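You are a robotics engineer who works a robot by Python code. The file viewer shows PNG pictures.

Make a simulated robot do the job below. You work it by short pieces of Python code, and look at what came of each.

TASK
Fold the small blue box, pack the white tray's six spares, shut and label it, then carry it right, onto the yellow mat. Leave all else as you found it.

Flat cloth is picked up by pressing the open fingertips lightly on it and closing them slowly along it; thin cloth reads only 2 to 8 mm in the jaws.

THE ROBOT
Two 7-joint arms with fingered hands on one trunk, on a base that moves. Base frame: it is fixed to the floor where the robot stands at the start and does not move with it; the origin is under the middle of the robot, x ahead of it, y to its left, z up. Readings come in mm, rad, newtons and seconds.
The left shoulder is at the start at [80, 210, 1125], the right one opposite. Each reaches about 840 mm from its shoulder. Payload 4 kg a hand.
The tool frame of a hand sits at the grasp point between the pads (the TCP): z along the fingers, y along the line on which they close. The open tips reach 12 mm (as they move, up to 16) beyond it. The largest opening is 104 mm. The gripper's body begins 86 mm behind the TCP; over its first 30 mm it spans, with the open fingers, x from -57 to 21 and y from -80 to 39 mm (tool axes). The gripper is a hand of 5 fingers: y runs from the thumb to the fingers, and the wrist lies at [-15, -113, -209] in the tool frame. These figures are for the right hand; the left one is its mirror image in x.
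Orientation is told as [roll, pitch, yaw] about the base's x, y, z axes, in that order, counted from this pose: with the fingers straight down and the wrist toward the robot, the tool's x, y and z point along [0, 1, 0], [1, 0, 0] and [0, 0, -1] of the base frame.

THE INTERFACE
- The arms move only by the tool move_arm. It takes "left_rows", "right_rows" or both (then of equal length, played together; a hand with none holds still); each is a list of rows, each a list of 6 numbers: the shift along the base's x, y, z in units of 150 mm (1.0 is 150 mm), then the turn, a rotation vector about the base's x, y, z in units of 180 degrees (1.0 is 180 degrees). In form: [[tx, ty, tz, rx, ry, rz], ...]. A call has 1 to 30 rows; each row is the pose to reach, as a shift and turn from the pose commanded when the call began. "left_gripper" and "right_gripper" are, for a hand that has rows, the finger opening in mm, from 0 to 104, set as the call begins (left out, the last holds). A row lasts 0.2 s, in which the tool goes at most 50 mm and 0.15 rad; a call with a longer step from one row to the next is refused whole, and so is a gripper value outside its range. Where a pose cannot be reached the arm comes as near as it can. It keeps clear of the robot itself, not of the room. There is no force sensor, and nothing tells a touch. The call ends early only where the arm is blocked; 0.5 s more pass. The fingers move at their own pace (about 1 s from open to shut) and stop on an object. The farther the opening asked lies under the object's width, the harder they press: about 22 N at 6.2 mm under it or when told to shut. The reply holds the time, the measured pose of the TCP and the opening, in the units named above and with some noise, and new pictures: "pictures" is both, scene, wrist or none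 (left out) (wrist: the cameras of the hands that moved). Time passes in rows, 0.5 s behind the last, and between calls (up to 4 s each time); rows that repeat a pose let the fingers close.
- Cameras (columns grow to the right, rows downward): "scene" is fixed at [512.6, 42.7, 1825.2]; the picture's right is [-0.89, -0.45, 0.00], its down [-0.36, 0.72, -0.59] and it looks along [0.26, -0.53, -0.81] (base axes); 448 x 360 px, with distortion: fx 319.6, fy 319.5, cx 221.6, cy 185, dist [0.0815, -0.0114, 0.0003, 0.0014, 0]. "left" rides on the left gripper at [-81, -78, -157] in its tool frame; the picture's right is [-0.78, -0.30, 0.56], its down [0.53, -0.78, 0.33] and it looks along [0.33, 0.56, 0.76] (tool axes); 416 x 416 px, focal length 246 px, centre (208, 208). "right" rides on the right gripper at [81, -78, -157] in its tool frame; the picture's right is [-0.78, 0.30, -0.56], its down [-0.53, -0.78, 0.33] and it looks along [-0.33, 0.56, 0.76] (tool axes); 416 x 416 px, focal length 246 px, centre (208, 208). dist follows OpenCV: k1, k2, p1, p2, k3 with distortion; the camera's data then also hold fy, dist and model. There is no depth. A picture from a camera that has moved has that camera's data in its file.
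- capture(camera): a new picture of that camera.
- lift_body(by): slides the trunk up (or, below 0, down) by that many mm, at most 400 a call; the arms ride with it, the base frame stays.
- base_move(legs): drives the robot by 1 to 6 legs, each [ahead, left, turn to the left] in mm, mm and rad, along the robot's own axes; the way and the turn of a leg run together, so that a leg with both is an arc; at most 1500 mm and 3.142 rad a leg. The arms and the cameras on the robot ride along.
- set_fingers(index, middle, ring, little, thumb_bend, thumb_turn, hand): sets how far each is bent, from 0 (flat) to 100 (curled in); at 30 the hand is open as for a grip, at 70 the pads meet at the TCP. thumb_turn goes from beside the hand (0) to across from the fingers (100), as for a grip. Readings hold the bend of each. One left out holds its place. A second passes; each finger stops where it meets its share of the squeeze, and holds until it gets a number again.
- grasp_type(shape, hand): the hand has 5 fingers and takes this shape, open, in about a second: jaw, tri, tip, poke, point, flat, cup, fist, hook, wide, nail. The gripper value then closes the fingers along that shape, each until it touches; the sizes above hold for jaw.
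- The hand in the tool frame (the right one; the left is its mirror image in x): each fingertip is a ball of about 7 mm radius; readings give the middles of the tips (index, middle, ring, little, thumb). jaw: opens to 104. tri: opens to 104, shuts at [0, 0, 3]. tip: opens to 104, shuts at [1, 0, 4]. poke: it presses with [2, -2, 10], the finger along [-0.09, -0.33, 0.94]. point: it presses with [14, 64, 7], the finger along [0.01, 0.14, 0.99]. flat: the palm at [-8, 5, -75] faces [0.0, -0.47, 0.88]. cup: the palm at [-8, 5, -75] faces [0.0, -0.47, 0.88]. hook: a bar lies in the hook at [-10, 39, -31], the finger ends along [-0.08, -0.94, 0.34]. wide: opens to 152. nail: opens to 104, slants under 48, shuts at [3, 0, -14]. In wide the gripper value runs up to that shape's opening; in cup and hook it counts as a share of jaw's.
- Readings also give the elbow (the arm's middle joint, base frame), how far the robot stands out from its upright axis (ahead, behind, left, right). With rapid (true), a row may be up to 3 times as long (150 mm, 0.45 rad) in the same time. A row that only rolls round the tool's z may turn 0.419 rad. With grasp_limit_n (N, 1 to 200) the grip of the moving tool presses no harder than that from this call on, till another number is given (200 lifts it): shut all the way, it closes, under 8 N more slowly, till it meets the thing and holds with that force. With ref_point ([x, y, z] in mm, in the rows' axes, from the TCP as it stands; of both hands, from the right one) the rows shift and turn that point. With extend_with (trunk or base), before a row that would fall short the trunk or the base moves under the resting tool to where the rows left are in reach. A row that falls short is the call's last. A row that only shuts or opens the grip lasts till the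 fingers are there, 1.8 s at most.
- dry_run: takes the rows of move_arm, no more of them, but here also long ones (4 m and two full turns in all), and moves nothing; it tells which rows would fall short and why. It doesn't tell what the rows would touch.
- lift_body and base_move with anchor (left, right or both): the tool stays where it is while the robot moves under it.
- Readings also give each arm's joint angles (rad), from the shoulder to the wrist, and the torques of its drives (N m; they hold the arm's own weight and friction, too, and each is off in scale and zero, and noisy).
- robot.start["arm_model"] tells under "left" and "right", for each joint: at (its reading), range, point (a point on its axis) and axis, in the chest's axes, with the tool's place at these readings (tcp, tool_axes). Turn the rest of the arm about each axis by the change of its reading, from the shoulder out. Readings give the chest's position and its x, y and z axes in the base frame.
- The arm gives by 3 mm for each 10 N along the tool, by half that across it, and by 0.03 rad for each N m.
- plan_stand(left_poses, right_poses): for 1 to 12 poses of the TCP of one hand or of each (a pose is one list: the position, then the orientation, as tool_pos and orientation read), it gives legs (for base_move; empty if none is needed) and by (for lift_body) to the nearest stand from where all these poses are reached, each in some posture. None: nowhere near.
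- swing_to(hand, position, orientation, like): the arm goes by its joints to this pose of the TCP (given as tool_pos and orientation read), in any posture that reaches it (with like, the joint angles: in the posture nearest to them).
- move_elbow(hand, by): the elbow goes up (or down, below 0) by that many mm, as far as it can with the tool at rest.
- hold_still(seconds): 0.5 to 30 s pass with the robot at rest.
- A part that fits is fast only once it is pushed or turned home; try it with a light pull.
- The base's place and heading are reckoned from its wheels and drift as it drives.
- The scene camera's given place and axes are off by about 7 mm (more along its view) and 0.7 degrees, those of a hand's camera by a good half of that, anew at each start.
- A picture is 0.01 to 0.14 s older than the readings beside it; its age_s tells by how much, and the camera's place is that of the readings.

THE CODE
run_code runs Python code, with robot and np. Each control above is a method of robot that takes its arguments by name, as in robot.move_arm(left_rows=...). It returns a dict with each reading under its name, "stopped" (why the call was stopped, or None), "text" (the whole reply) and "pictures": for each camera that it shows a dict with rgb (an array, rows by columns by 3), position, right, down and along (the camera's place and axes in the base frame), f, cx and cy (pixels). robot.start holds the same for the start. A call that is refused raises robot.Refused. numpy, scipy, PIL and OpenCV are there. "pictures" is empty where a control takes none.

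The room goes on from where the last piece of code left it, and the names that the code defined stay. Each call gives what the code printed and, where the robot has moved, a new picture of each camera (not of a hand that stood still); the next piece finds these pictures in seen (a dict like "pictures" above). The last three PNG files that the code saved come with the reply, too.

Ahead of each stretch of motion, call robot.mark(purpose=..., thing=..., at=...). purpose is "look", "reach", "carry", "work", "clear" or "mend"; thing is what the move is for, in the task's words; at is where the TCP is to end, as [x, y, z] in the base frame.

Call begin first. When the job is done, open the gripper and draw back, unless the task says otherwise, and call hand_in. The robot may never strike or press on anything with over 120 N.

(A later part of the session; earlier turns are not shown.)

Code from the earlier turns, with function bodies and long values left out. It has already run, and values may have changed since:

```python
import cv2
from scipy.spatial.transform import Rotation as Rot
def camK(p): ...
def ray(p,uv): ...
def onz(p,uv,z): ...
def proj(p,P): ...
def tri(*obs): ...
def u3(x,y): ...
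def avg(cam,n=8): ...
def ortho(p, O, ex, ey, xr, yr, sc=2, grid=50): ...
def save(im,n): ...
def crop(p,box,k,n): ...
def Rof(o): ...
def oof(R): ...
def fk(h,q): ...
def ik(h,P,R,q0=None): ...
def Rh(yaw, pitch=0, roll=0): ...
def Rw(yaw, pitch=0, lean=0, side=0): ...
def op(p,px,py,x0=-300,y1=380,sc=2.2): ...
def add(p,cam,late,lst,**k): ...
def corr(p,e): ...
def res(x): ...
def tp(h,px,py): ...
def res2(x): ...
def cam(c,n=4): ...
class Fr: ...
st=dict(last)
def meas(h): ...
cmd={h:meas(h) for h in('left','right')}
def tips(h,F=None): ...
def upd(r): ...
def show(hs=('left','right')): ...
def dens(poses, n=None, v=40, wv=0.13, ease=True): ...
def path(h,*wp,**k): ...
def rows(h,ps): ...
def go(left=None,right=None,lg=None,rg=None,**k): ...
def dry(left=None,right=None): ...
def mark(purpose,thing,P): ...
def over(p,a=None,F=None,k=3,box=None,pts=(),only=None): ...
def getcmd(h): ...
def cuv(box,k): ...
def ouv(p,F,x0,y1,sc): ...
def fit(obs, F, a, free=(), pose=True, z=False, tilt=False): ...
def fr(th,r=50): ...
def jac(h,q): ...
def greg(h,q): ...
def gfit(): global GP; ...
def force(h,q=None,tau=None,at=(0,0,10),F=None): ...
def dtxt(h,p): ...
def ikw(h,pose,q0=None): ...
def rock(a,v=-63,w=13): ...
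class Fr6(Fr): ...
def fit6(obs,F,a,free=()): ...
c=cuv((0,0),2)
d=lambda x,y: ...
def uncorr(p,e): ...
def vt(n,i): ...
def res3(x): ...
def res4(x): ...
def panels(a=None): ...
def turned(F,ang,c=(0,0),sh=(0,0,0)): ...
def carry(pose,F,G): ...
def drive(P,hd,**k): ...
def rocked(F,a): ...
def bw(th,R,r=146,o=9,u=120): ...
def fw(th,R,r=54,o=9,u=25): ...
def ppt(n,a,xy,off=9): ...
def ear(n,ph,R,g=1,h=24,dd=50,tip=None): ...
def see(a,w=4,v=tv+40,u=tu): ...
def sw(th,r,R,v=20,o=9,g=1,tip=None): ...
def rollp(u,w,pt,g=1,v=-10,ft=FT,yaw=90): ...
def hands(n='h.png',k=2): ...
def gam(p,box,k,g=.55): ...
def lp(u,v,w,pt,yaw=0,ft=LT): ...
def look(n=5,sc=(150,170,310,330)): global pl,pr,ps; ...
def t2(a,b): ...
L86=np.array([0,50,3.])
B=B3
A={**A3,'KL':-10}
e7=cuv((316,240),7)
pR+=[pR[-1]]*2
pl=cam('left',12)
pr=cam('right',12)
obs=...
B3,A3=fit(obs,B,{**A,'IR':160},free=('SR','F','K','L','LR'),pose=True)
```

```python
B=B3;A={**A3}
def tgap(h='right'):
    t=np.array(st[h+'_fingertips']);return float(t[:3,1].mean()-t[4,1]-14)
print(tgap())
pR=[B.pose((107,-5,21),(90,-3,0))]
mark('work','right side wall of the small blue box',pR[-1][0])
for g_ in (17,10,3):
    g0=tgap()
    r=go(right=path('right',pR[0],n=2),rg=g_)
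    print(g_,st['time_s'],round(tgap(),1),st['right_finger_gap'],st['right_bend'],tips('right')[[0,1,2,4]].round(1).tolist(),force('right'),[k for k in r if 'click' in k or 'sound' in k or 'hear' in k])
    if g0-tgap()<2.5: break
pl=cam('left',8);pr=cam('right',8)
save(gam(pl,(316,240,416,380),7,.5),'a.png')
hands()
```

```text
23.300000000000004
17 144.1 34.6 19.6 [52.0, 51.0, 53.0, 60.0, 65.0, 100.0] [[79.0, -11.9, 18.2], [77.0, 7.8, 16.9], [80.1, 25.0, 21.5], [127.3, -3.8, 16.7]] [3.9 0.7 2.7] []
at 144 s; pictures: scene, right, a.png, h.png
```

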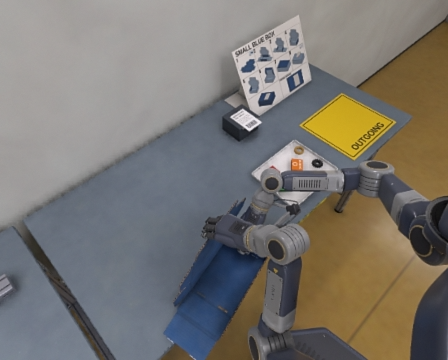

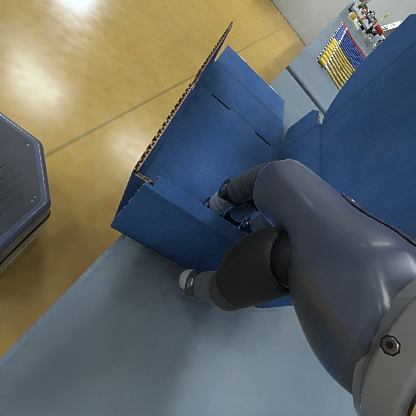

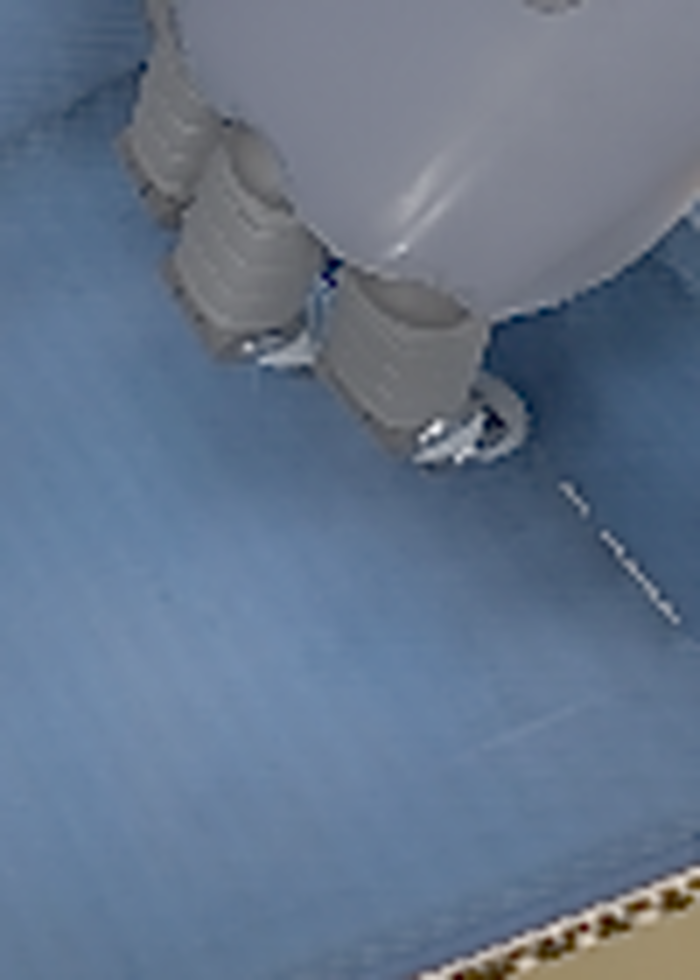

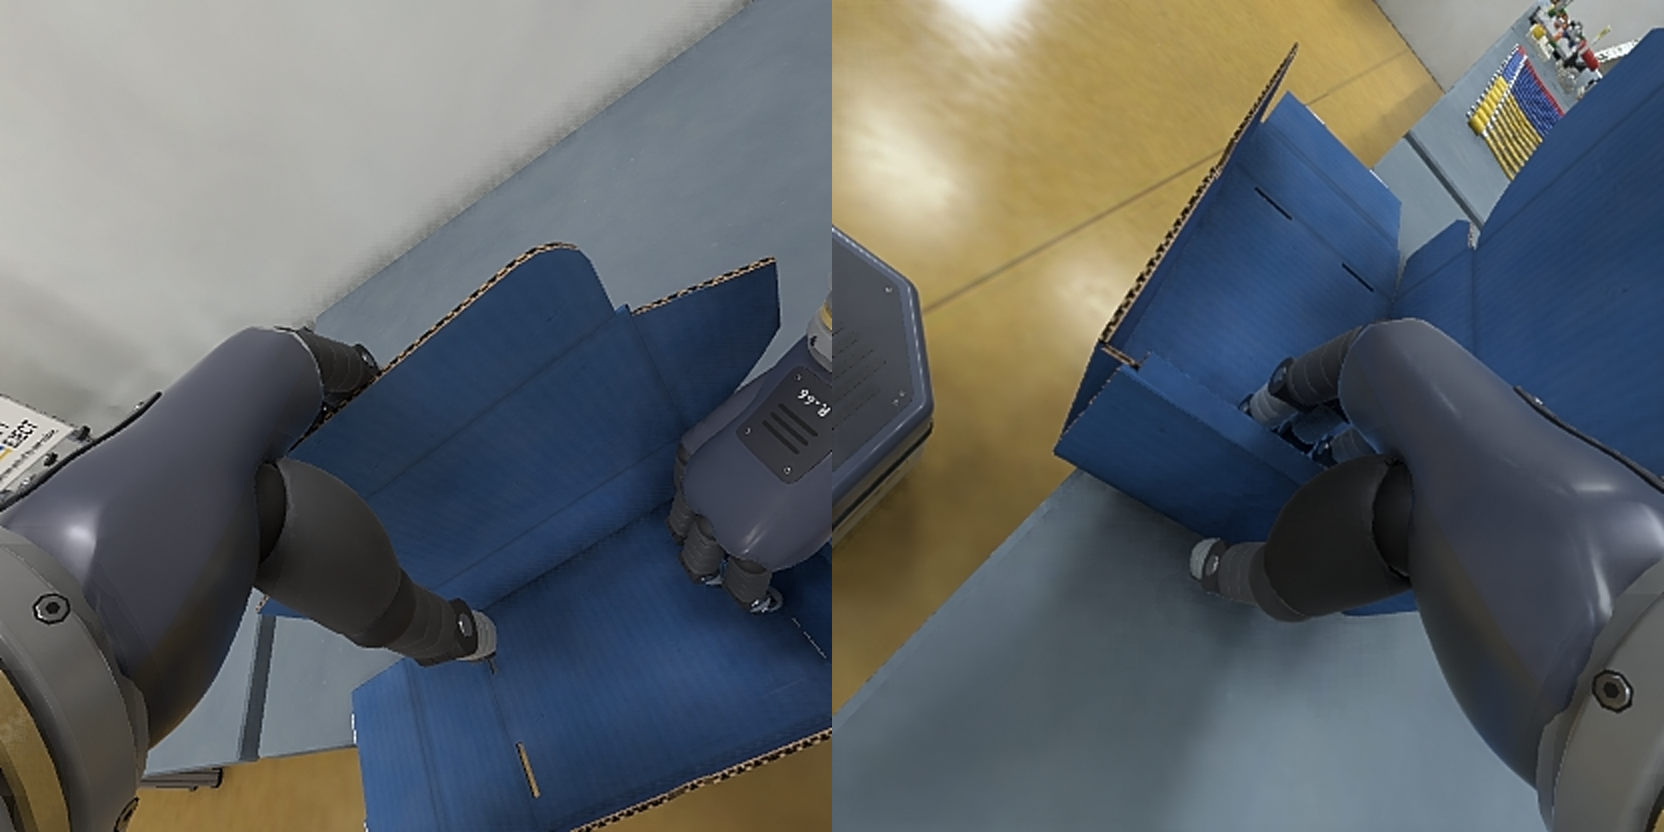

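```python
print(st['text'])
P,R=meas('right')
def tl(uv,x):
    o,v=ray(pr,d(*uv));o=R.T@(o-P);v=R.T@v;return (o+v*(x-o[0])/v[0]).round(1)
for nm,uv,x in[('tip',(1203,558),0),('dip',(1213,565),9),('mcp',(1262,585),4),('mcp up',(1268,545),4),('mc up1',(1285,505),8),('mc up2',(1315,478),8),('mc up3',(1350,462),8),('mc low',(1300,620),8),('idx joint',(1281,376),14),('idx knuckle',(1345,355),12)]:
    q=tl(uv,x);print(nm,q,B.loc(P+R@q).round(1))
for q in[(116.5,-5,68),(106,-5,68)]: print((R.T@(B.P(q)-P)).round(1))
pr=cam('right',12)
save(gam(pr,(165,165,295,325),6,.6),'b.png')
```

```text
time_s: 144.1
left_tool_pos: [667.1, -309.2, 1050.9]
left_orientation: [0.01, -0.204, -0.191]
left_finger_gap: 87.7
left_shape: jaw
left_bend: [37.0, 37.0, 37.0, 38.0, 36.0, 98.0]
left_fingertips: [[-6.1, 49.6, 3.9], [11.0, 51.4, 4.5], [26.9, 51.0, 0.0], [42.6, 50.5, -15.5], [0.2, -51.6, 2.4]]
left_joint angles: [-0.442, 0.731, -0.258, 1.941, -0.386, -1.95, 0.445]
left_joint torques: [-0.21, 9.15, -0.01, 2.96, -0.27, 0.83, 0.0]
left_elbow: [470.6, -140.6, 961.6]
right_tool_pos: [633.4, -421.3, 843.6]
right_orientation: [0.003, -0.052, 1.451]
right_finger_gap: 19.6
right_shape: jaw
right_bend: [52.0, 51.0, 53.0, 60.0, 65.0, 100.0]
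right_fingertips: [[6.7, 29.0, 5.6], [-13.0, 30.9, 7.0], [-30.2, 28.1, 2.2], [-43.5, 21.6, -11.3], [-1.4, -19.3, 4.6]]
right_joint angles: [0.768, 1.08, -1.538, 1.365, 1.728, -1.199, -1.208]
right_joint torques: [0.89, 12.82, 4.87, 0.81, 0.51, 0.18, 0.13]
right_elbow: [360.2, -676.1, 1056.3]
right joints allow a turn about the tool's z of: [2.618, -2.094]
trunk travel left (down, up): [-575.0, 265.0]
robot x, y, heading: [197.7, -219.8, -0.216]
stands out: [544.0, 270.0, 295.0, 484.0]
chest position: [201.1, -222.6, 1199.7]
chest axes: [[0.9767, -0.2147, -0.0026], [0.2147, 0.9767, 0.0007], [0.0024, -0.0013, 1.0]]
tip [  0.  -18.2  19.8] [125.4  -5.2   1.6]
dip [  9.  -28.6  -9.4] [137.3 -14.1  30.2]
mcp [  4.  -35.4 -34.1] [145.4  -9.   54.5]
mcp up [  4.  -22.4 -31.1] [132.3  -9.1  52.2]
mc up1 [  8.  -12.7 -40.8] [123.1 -13.   62.4]
mc up2 [  8.   -6.5 -52.5] [117.5 -13.   74.4]
mc up3 [  8.   -5.4 -66.6] [117.1 -13.   88.6]
mc low [  8.  -47.6 -60.5] [159.  -13.   80.3]
idx joint [ 14.   46.4 -21.8] [ 63.1 -19.2  46.5]
idx knuckle [ 12.   37.6 -57.8] [ 73.7 -17.   82. ]
[ -0.   -5.8 -46.1]
[ -0.    4.6 -45.5]
at 144 s; pictures: b.png
```

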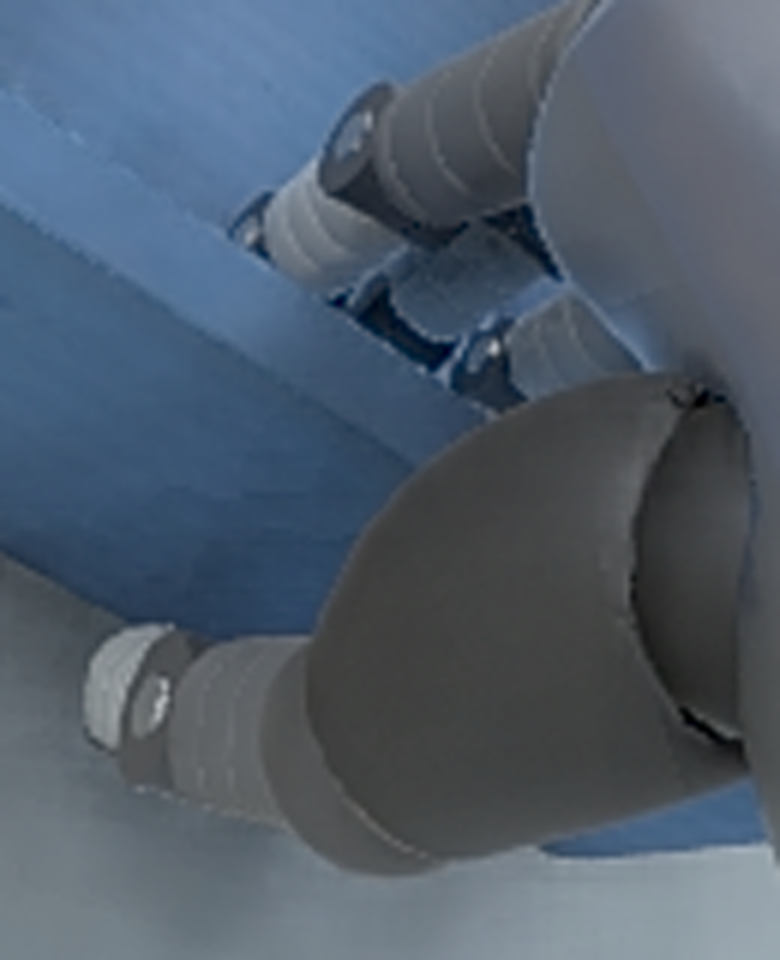

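```python
P_,R_=cmd['left']; print(B.loc(P_+R_@L86))
pL=path('left',lp(-12,84,256,-12,ft=L86),lp(-18,84,284,-10,ft=L86),B.pose((-28,5,255),(0,-4,0)),B.pose((-35,2,150),(0,0,0)),B.pose((-35,5,45),(0,2,0)),v=[22,22,35,46,40])
print(len(pL),dtxt('left',pL))
for p_ in pL: print(B.loc(p_[0]+p_[1]@[0,50,3]).round(0),B.loc(p_[0]+p_[1]@[0,-50,2]).round(0),B.loc(p_[0]+p_[1]@[-81,-78,-157]).round(0))
```

```text
[ -3.43  64.14 238.  ]
9 every row is in reach
[-10.  83. 251.] [-12. -15. 232.] [ 68. -77. 381.]
[-14.  84. 273.] [-14. -14. 255.] [ 67. -72. 406.]
[-20.  80. 281.] [-20. -19. 267.] [ 61. -71. 420.]
[-29.  55. 252.] [-29. -45. 246.] [ 52. -84. 403.]
[-33.  53. 209.] [-33. -47. 206.] [ 48. -81. 364.]
[-35.  52. 159.] [-35. -48. 159.] [ 46. -77. 318.]
[-35.  52. 117.] [-35. -48. 119.] [ 46. -74. 278.]
[-35.  53.  77.] [-35. -47.  81.] [ 46. -71. 240.]
[-35.  55.  40.] [-35. -45.  45.] [ 46. -67. 205.]
at 144 s; pictures: scene
```

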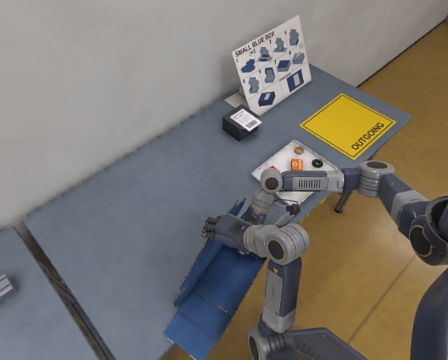

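```python
pL=path('left',lp(-10,90,254,-12,ft=L86),lp(-16,92,284,-10,ft=L86),v=22)
mark('clear','lid of the small blue box',pL[-1][0])
go(left=pL)
pL=path('left',B.pose((-28,8,255),(0,-4,0)),B.pose((-35,5,150),(0,0,0)),B.pose((-35,6,40),(0,2,0)),B.pose((-35,6,13),(0,2,0)),B.pose((-35,6,-8),(0,2,0)),v=[35,46,44,22,12])
mark('reach','floor of the small blue box',pL[-1][0])
go(left=pL,lg=26)
show(); print(force('right'),force('left'))
look()
```

```text
t 147.9 stopped None
left tcp [-33.9   7.4  13. ] err [ 1.1  1.4 21. ] rot [-0.3 -0.7  0.4] gap 27.4 bend [63.0, 61.0, 60.0, 60.0, 60.0, 100.0]
  tips [[-28.6, 25.5, 9.2], [-45.2, 26.8, 9.4], [-60.6, 27.4, 11.9], [-75.6, 31.0, 25.0], [-33.3, -15.1, 10.0]]
  q [-1.037, 0.309, 0.616, 1.728, -0.461, -1.412, 0.438] tau [-2.05, -4.81, 0.02, -8.27, 2.09, -3.16, -0.29]
right tcp [107.1  -6.3  22. ] err [ 0.1 -1.3  1. ] rot [-0.1  0.  -0.1] gap 12.7 bend [55.0, 55.0, 56.0, 62.0, 65.0, 100.0]
  tips [[82.6, -12.5, 17.6], [82.6, 4.7, 16.7], [83.5, 23.9, 21.1], [89.2, 35.4, 33.8], [128.5, -5.4, 16.1]]
  q [0.763, 1.079, -1.538, 1.354, 1.73, -1.199, -1.213] tau [0.03, 11.38, 5.4, 1.72, 1.59, 0.01, 0.19]
[ 1.2 -1.2  5.3] [  3.3  -4.9 -33.9]
at 148 s; pictures: scene, right, left, h.png, s.png
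```

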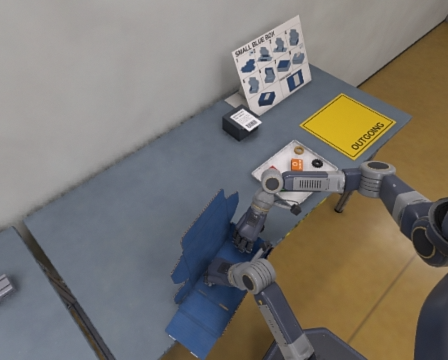

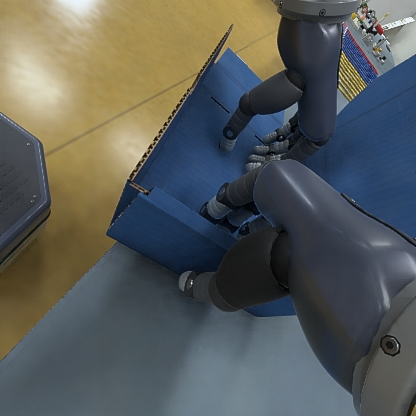

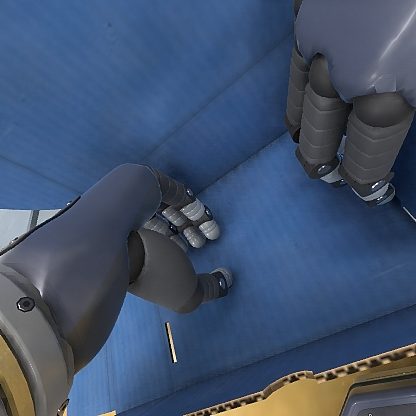

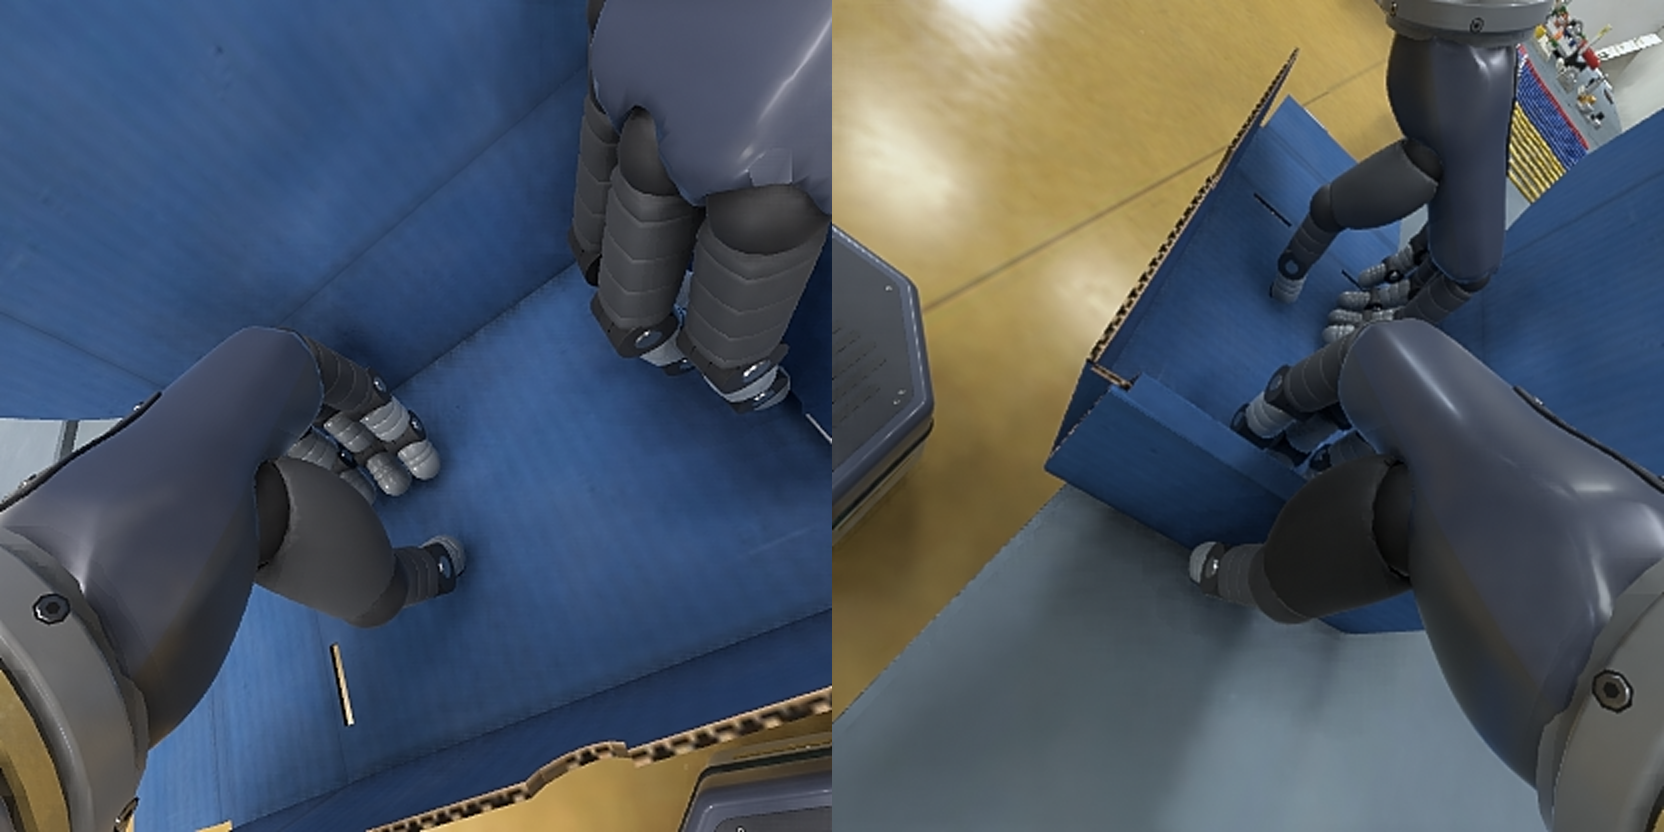

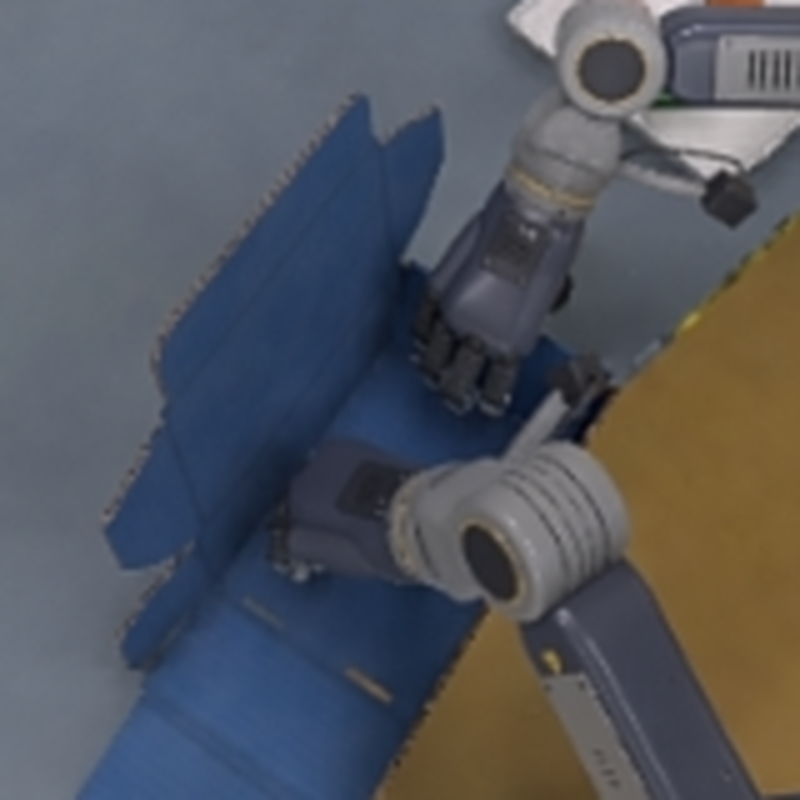

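```python
pl=cam('left',10);pr=cam('right',10)
obs=[(pr,'SR',0,d(1045,467)),(pr,'SR',3,d(1349,632)),(pr,'SR',1,d(1112,388)),(pr,'F',2,d(1088,360)),(pr,'slotL-1','c',d(1272,209)),(pr,'IL',1,d(1288,96)),(pl,'slotL-1','c',c(342,685)),(pl,'F',(2,3),c(800,710)),(pl,'F',(2,3),c(420,818)),(pl,'K',(2,3),c(450,178)),(pl,'K',(0,1),c(500,315)),(pl,'F',(0,1),c(700,648)),(pl,'F',(0,1),c(440,745))]
B3,A3=fit(obs,B,{**A,'IR':160},free=('SR','F','K'),pose=True)
print(B3.loc(onz(pl,c(806,413),B.O[2]+1)).round(1),B3.loc(onz(pl,c(830,440),B.O[2]+1)).round(1))
print(tips('right',B3).round(1)); print(st['right_fingertips'])
save(np.hstack([over(pl,A3,B3,k=2),over(pr,A3,B3,k=2)]),'h.png')
save(gam(pr,(100,160,240,320),6,.6),'b.png')
```

```text
shift [ 7.8  1.1 -0.  -1.1] T [ 27.7 -69.2   0. ] 12.3 {'SR': 87.9, 'F': 83.0, 'K': 83.5} res [ 0.8 -0.3 -1.4  1.2  1.8  1.1  3.7  0.7  1.7  3.7  1.6  2.5 -0.5 -2.   1.8  2.1  0.   0.  -5.7 -3.3]
[ 84.8 -23.3   1. ] [ 84.8 -33.    1. ]
[[ 75.1 -12.2  17.6]
 [ 74.7   5.   16.7]
 [ 75.2  24.3  21.1]
 [ 80.8  35.9  33.8]
 [120.9  -4.1  16.1]]
[[6.2, 24.2, 5.7], [-11.0, 24.2, 6.6], [-30.2, 23.6, 2.1], [-41.7, 18.5, -10.9], [-1.0, -21.7, 4.8]]
at 148 s; pictures: h.png, b.png
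```

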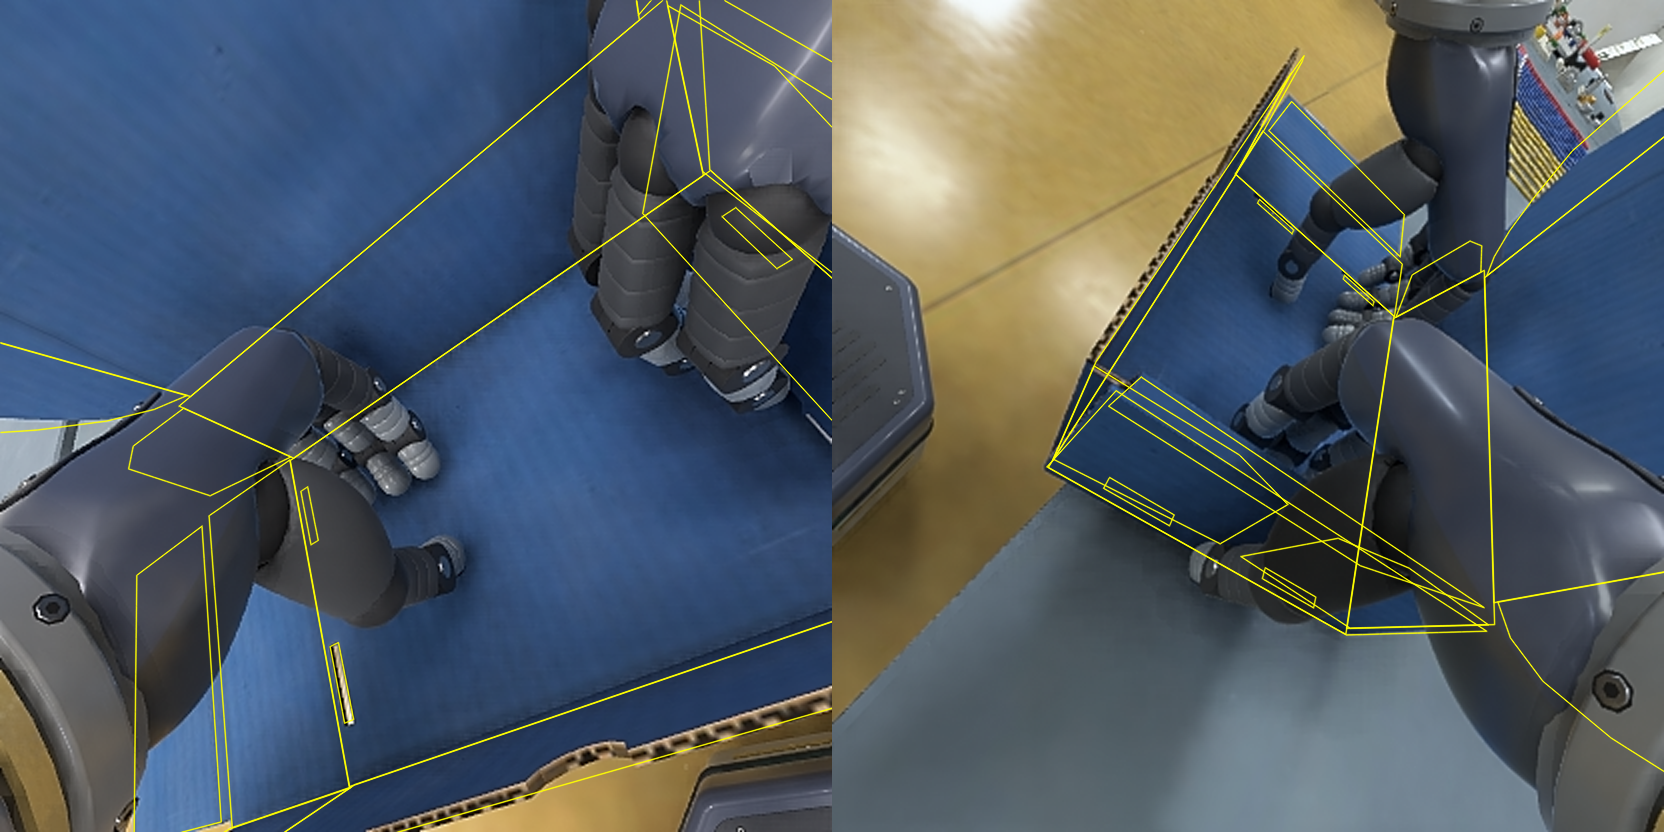

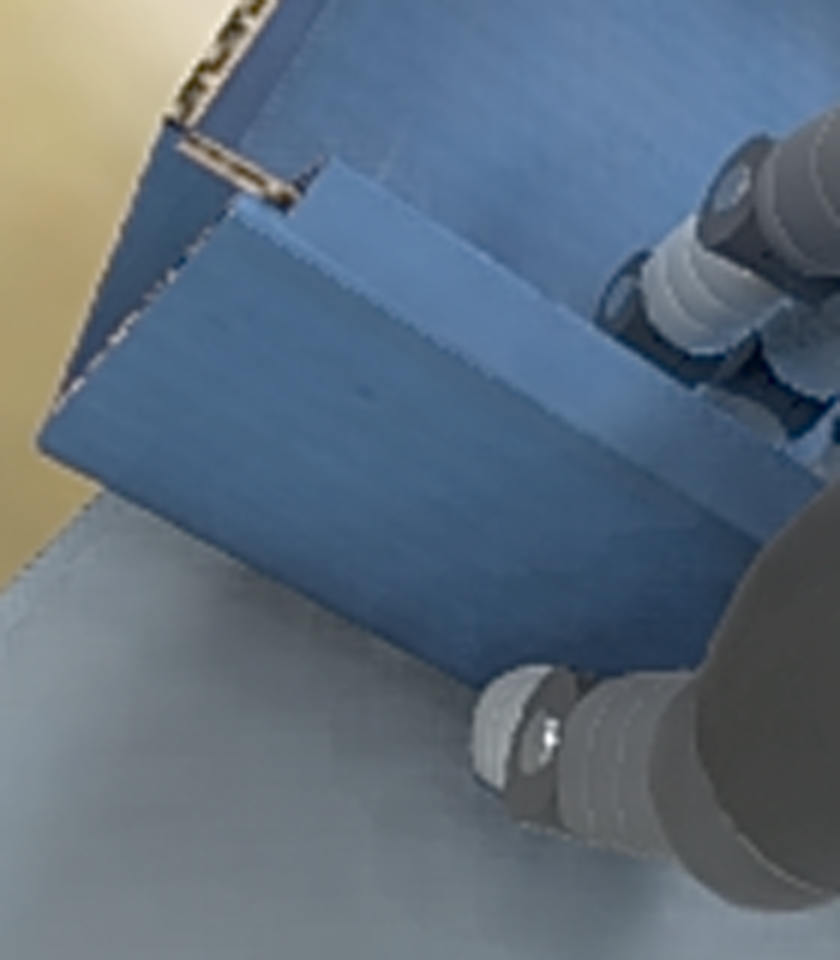

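```python
k=6;bx=(276,110,416,250)
im=gam(pl,bx,k,.55).copy()
P,R=meas('right')
for t in st['right_fingertips']:
    X=P+R@np.array(t);uv=(proj(pl,X)[0]-bx[:2]+.5)*k-.5
    cv2.circle(im,(int(uv[0]),int(uv[1])),int(7*246/np.linalg.norm(X-pl['position'])*k*1.2),(255,0,0),1)
for u_ in (85,95,107):
    X=np.array([B3.P(u_,v_,0) for v_ in(-50,-20,20,60)]);uv=(proj(pl,X)-bx[:2]+.5)*k-.5
    cv2.polylines(im,[uv.astype(np.int32)],False,(255,255,0),1)
save(im,'a.png'); print(st['right_finger_gap'],st['right_bend'])
```

```text
12.7 [55.0, 55.0, 56.0, 62.0, 65.0, 100.0]
at 148 s; pictures: a.png
```

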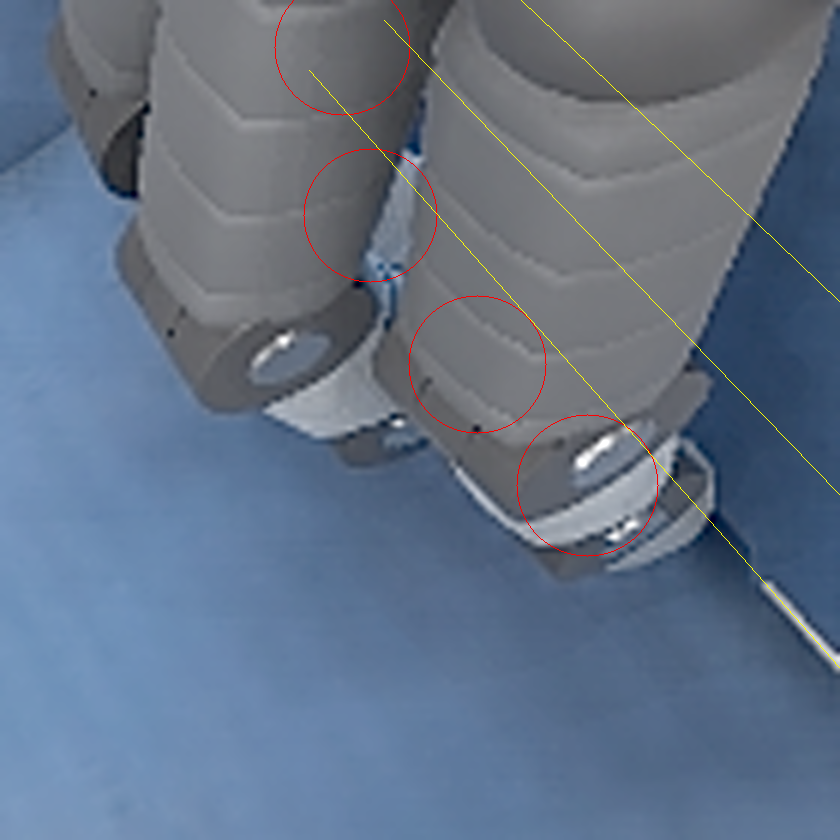

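```python
B=B3;A={**A3}
def swingv(pose,ang,M,sh=(0,0,0),F=None):
    F=F or B;Rm=Rot.from_rotvec(-F.ev*np.radians(ang)).as_matrix();C=F.P(M)
    return (C+Rm@(pose[0]-C)+F.P(sh)-F.O,Rm@pose[1])
R0p=cmd['right']
tp=np.array([0,24,6.])
p1=swingv(R0p,12,(114,0,68),(2,0,7))
print(B.loc(R0p[0]+R0p[1]@tp),B.loc(p1[0]+p1[1]@tp))
pR=path('right',p1,n=4);print(dtxt('right',pR))
```

```text
[75.05 -4.65 16.26] [88.66 -4.65 16.3 ]
every row is in reach
at 148 s; pictures: scene
```

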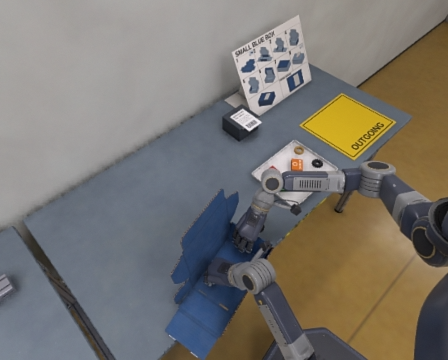

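```python
mark('work','right inner wall of the small blue box',pR[-1][0])
r=go(right=pR)
show(); print(force('right'),force('left')); print(st['right_fingertips'])
look(8,sc=None)
save(gam(pl,(276,110,416,250),6,.55),'a.png')
```

```text
t 149.2 stopped None
left tcp [-43.3   5.7  13.9] err [-0.4  1.6 21.9] rot [-0.6 -1.5  0.6] gap 23.7 bend [62.0, 61.0, 60.0, 60.0, 60.0, 100.0]
  tips [[-37.9, 24.1, 9.6], [-54.3, 25.1, 10.0], [-70.5, 25.0, 13.0], [-85.6, 28.1, 26.1], [-42.3, -14.8, 11.5]]
  q [-1.044, 0.298, 0.613, 1.735, -0.464, -1.401, 0.452] tau [-1.96, -5.02, -0.04, -8.33, 2.13, -3.23, -0.35]
right tcp [110.1  -6.9  27.6] err [-1.3 -2.7  1.6] rot [-0.1 -0.   0.1] gap 13.7 bend [54.0, 53.0, 55.0, 62.0, 65.0, 100.0]
  tips [[86.3, -14.3, 17.7], [85.3, 5.9, 15.9], [85.3, 22.9, 22.0], [89.3, 34.4, 35.3], [131.8, -5.7, 25.8]]
  q [0.691, 1.185, -1.587, 1.408, 1.604, -1.223, -1.021] tau [1.11, 14.51, 6.17, 0.33, 0.01, -0.12, 0.06]
[5.5 0.9 7.3] [  3.2  -5.  -33.9]
[[6.8, 25.3, 6.0], [-13.4, 26.1, 7.6], [-30.4, 24.8, 1.6], [-41.7, 18.5, -10.9], [-0.8, -21.1, 5.2]]
at 149 s; pictures: scene, right, left, h.png, a.png
```

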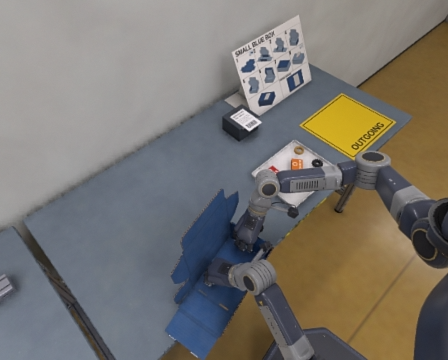

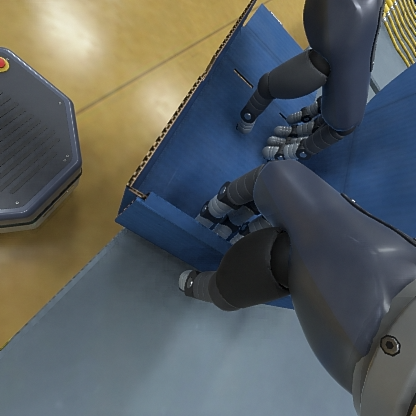

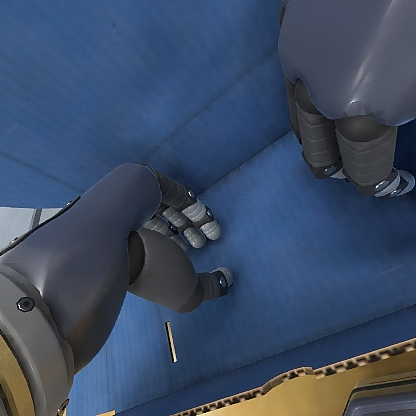

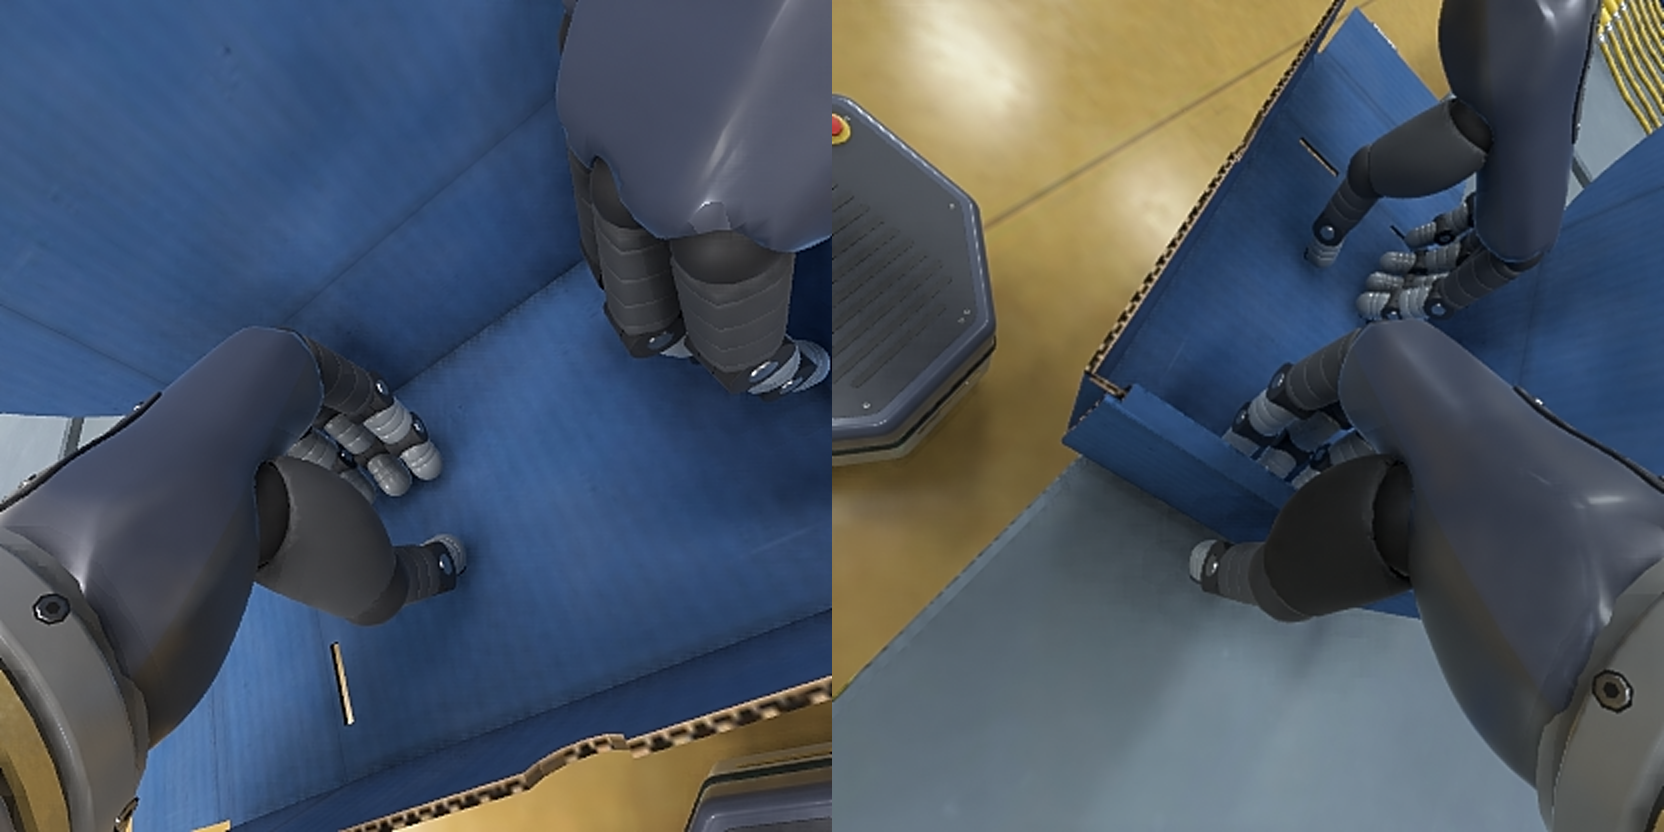

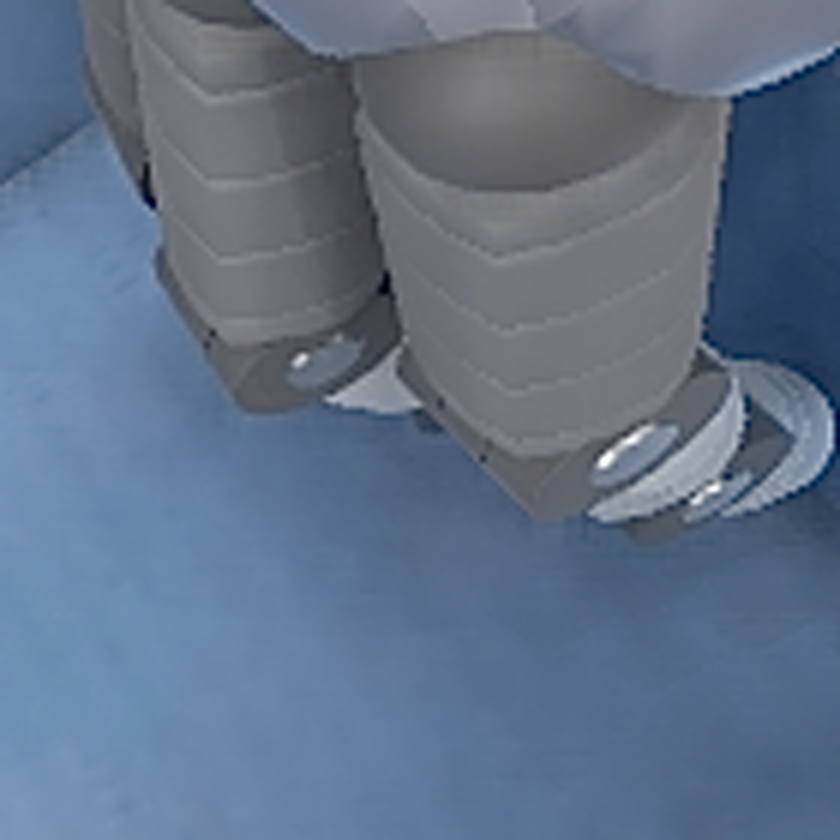

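```python
obs=[(pr,'SR',0,d(1062,440)),(pr,'SR',1,d(1104,398)),(pr,'F',2,d(1085,372)),(pr,'slotL-1','c',d(1318,157)),(pr,'IL',1,d(1355,8)),(pr,'SR',(0,3),d(1400,614)),(pr,'SR',(1,2),d(1260,496))]
B3,A3=fit(obs,B,{**A,'IR':170},free=('SR','F'),pose=True)
print(tips('right',B3).round(1))
save(over(pr,A3,B3,k=4,box=(90,150,260,330),only=('SR','IR','F','base')),'b.png')
save(gam(pr,(100,170,240,310),6,.6),'a.png')
```

```text
shift [-1.4 -2.8 -0.   1.2] T [ 27.  -72.2   0. ] 13.5 {'SR': 87.8, 'F': 82.5} res [ 0.5 -1.   1.1  1.1  0.9 -1.6 -0.6 -0.5 -2.  -1.9 -5.9  0.4]
[[ 87.4 -13.4  17.7]
 [ 86.9   6.8  15.9]
 [ 87.2  23.8  22. ]
 [ 91.5  35.2  35.3]
 [133.1  -5.8  25.8]]
at 149 s; pictures: b.png, a.png
```

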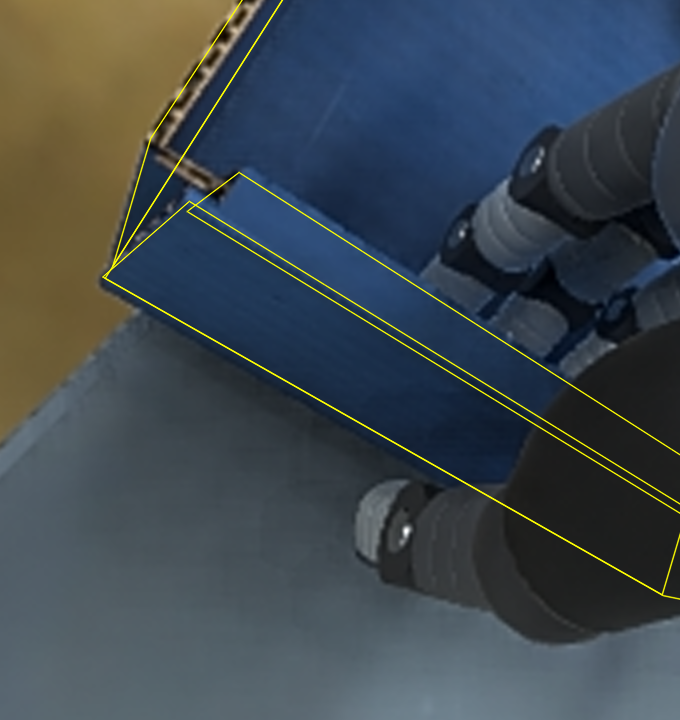

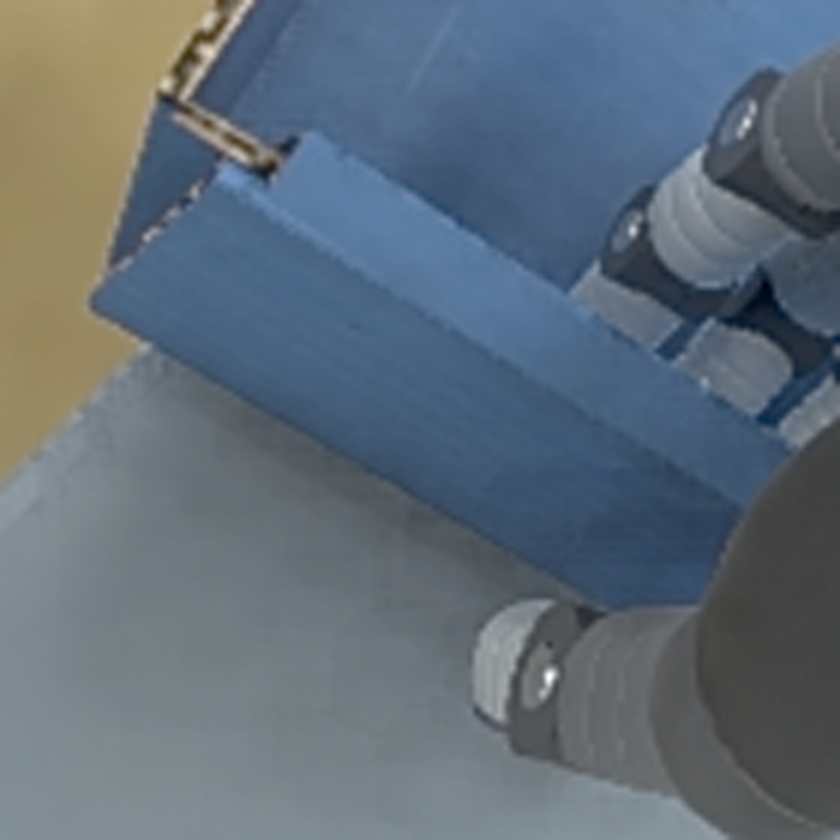

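```python
p1=swingv(cmd['right'],15,(114,0,70),(3,0,3))
print(B.loc(p1[0]+p1[1]@tp))
pR=path('right',p1,n=4);print(dtxt('right',pR))
mark('work','right inner wall of the small blue box',pR[-1][0])
r=go(right=pR)
print([l for l in r['text'].split('\n') if not l.startswith(('left_','right_','chest','stands','trunk','robot'))])
show(['right']); print(force('right'),force('left')); print(st['right_fingertips'])
look(8,sc=(200,200,300,300))
save(gam(pr,(100,170,240,310),6,.6),'a.png')
```

```text
[106.42  -4.65  14.57]
every row is in reach
['time_s: 150.6', "right joints allow a turn about the tool's z of: [1.745, -2.269]"]
t 150.6 stopped None
right tcp [120.1  -6.6  31.1] err [-5.8 -2.5  1.3] rot [ 0.4  0.3 -0.1] gap 14.9 bend [54.0, 52.0, 55.0, 62.0, 65.0, 100.0]
  tips [[99.2, -14.1, 15.5], [97.6, 6.7, 12.7], [96.8, 23.8, 18.0], [98.2, 34.8, 33.1], [141.3, -6.2, 34.6]]
  q [0.569, 1.299, -1.665, 1.419, 1.496, -1.286, -0.819] tau [3.9, 18.1, 4.54, -0.91, -1.82, -2.32, 0.04]
[13.4 -0.4 11.7] [  1.5  -2.4 -34.1]
[[6.9, 25.6, 6.0], [-13.9, 27.7, 7.8], [-31.0, 26.0, 2.5], [-41.7, 18.5, -10.9], [-0.1, -20.8, 5.3]]
at 151 s; pictures: scene, right, left, h.png, s.png, a.png
```

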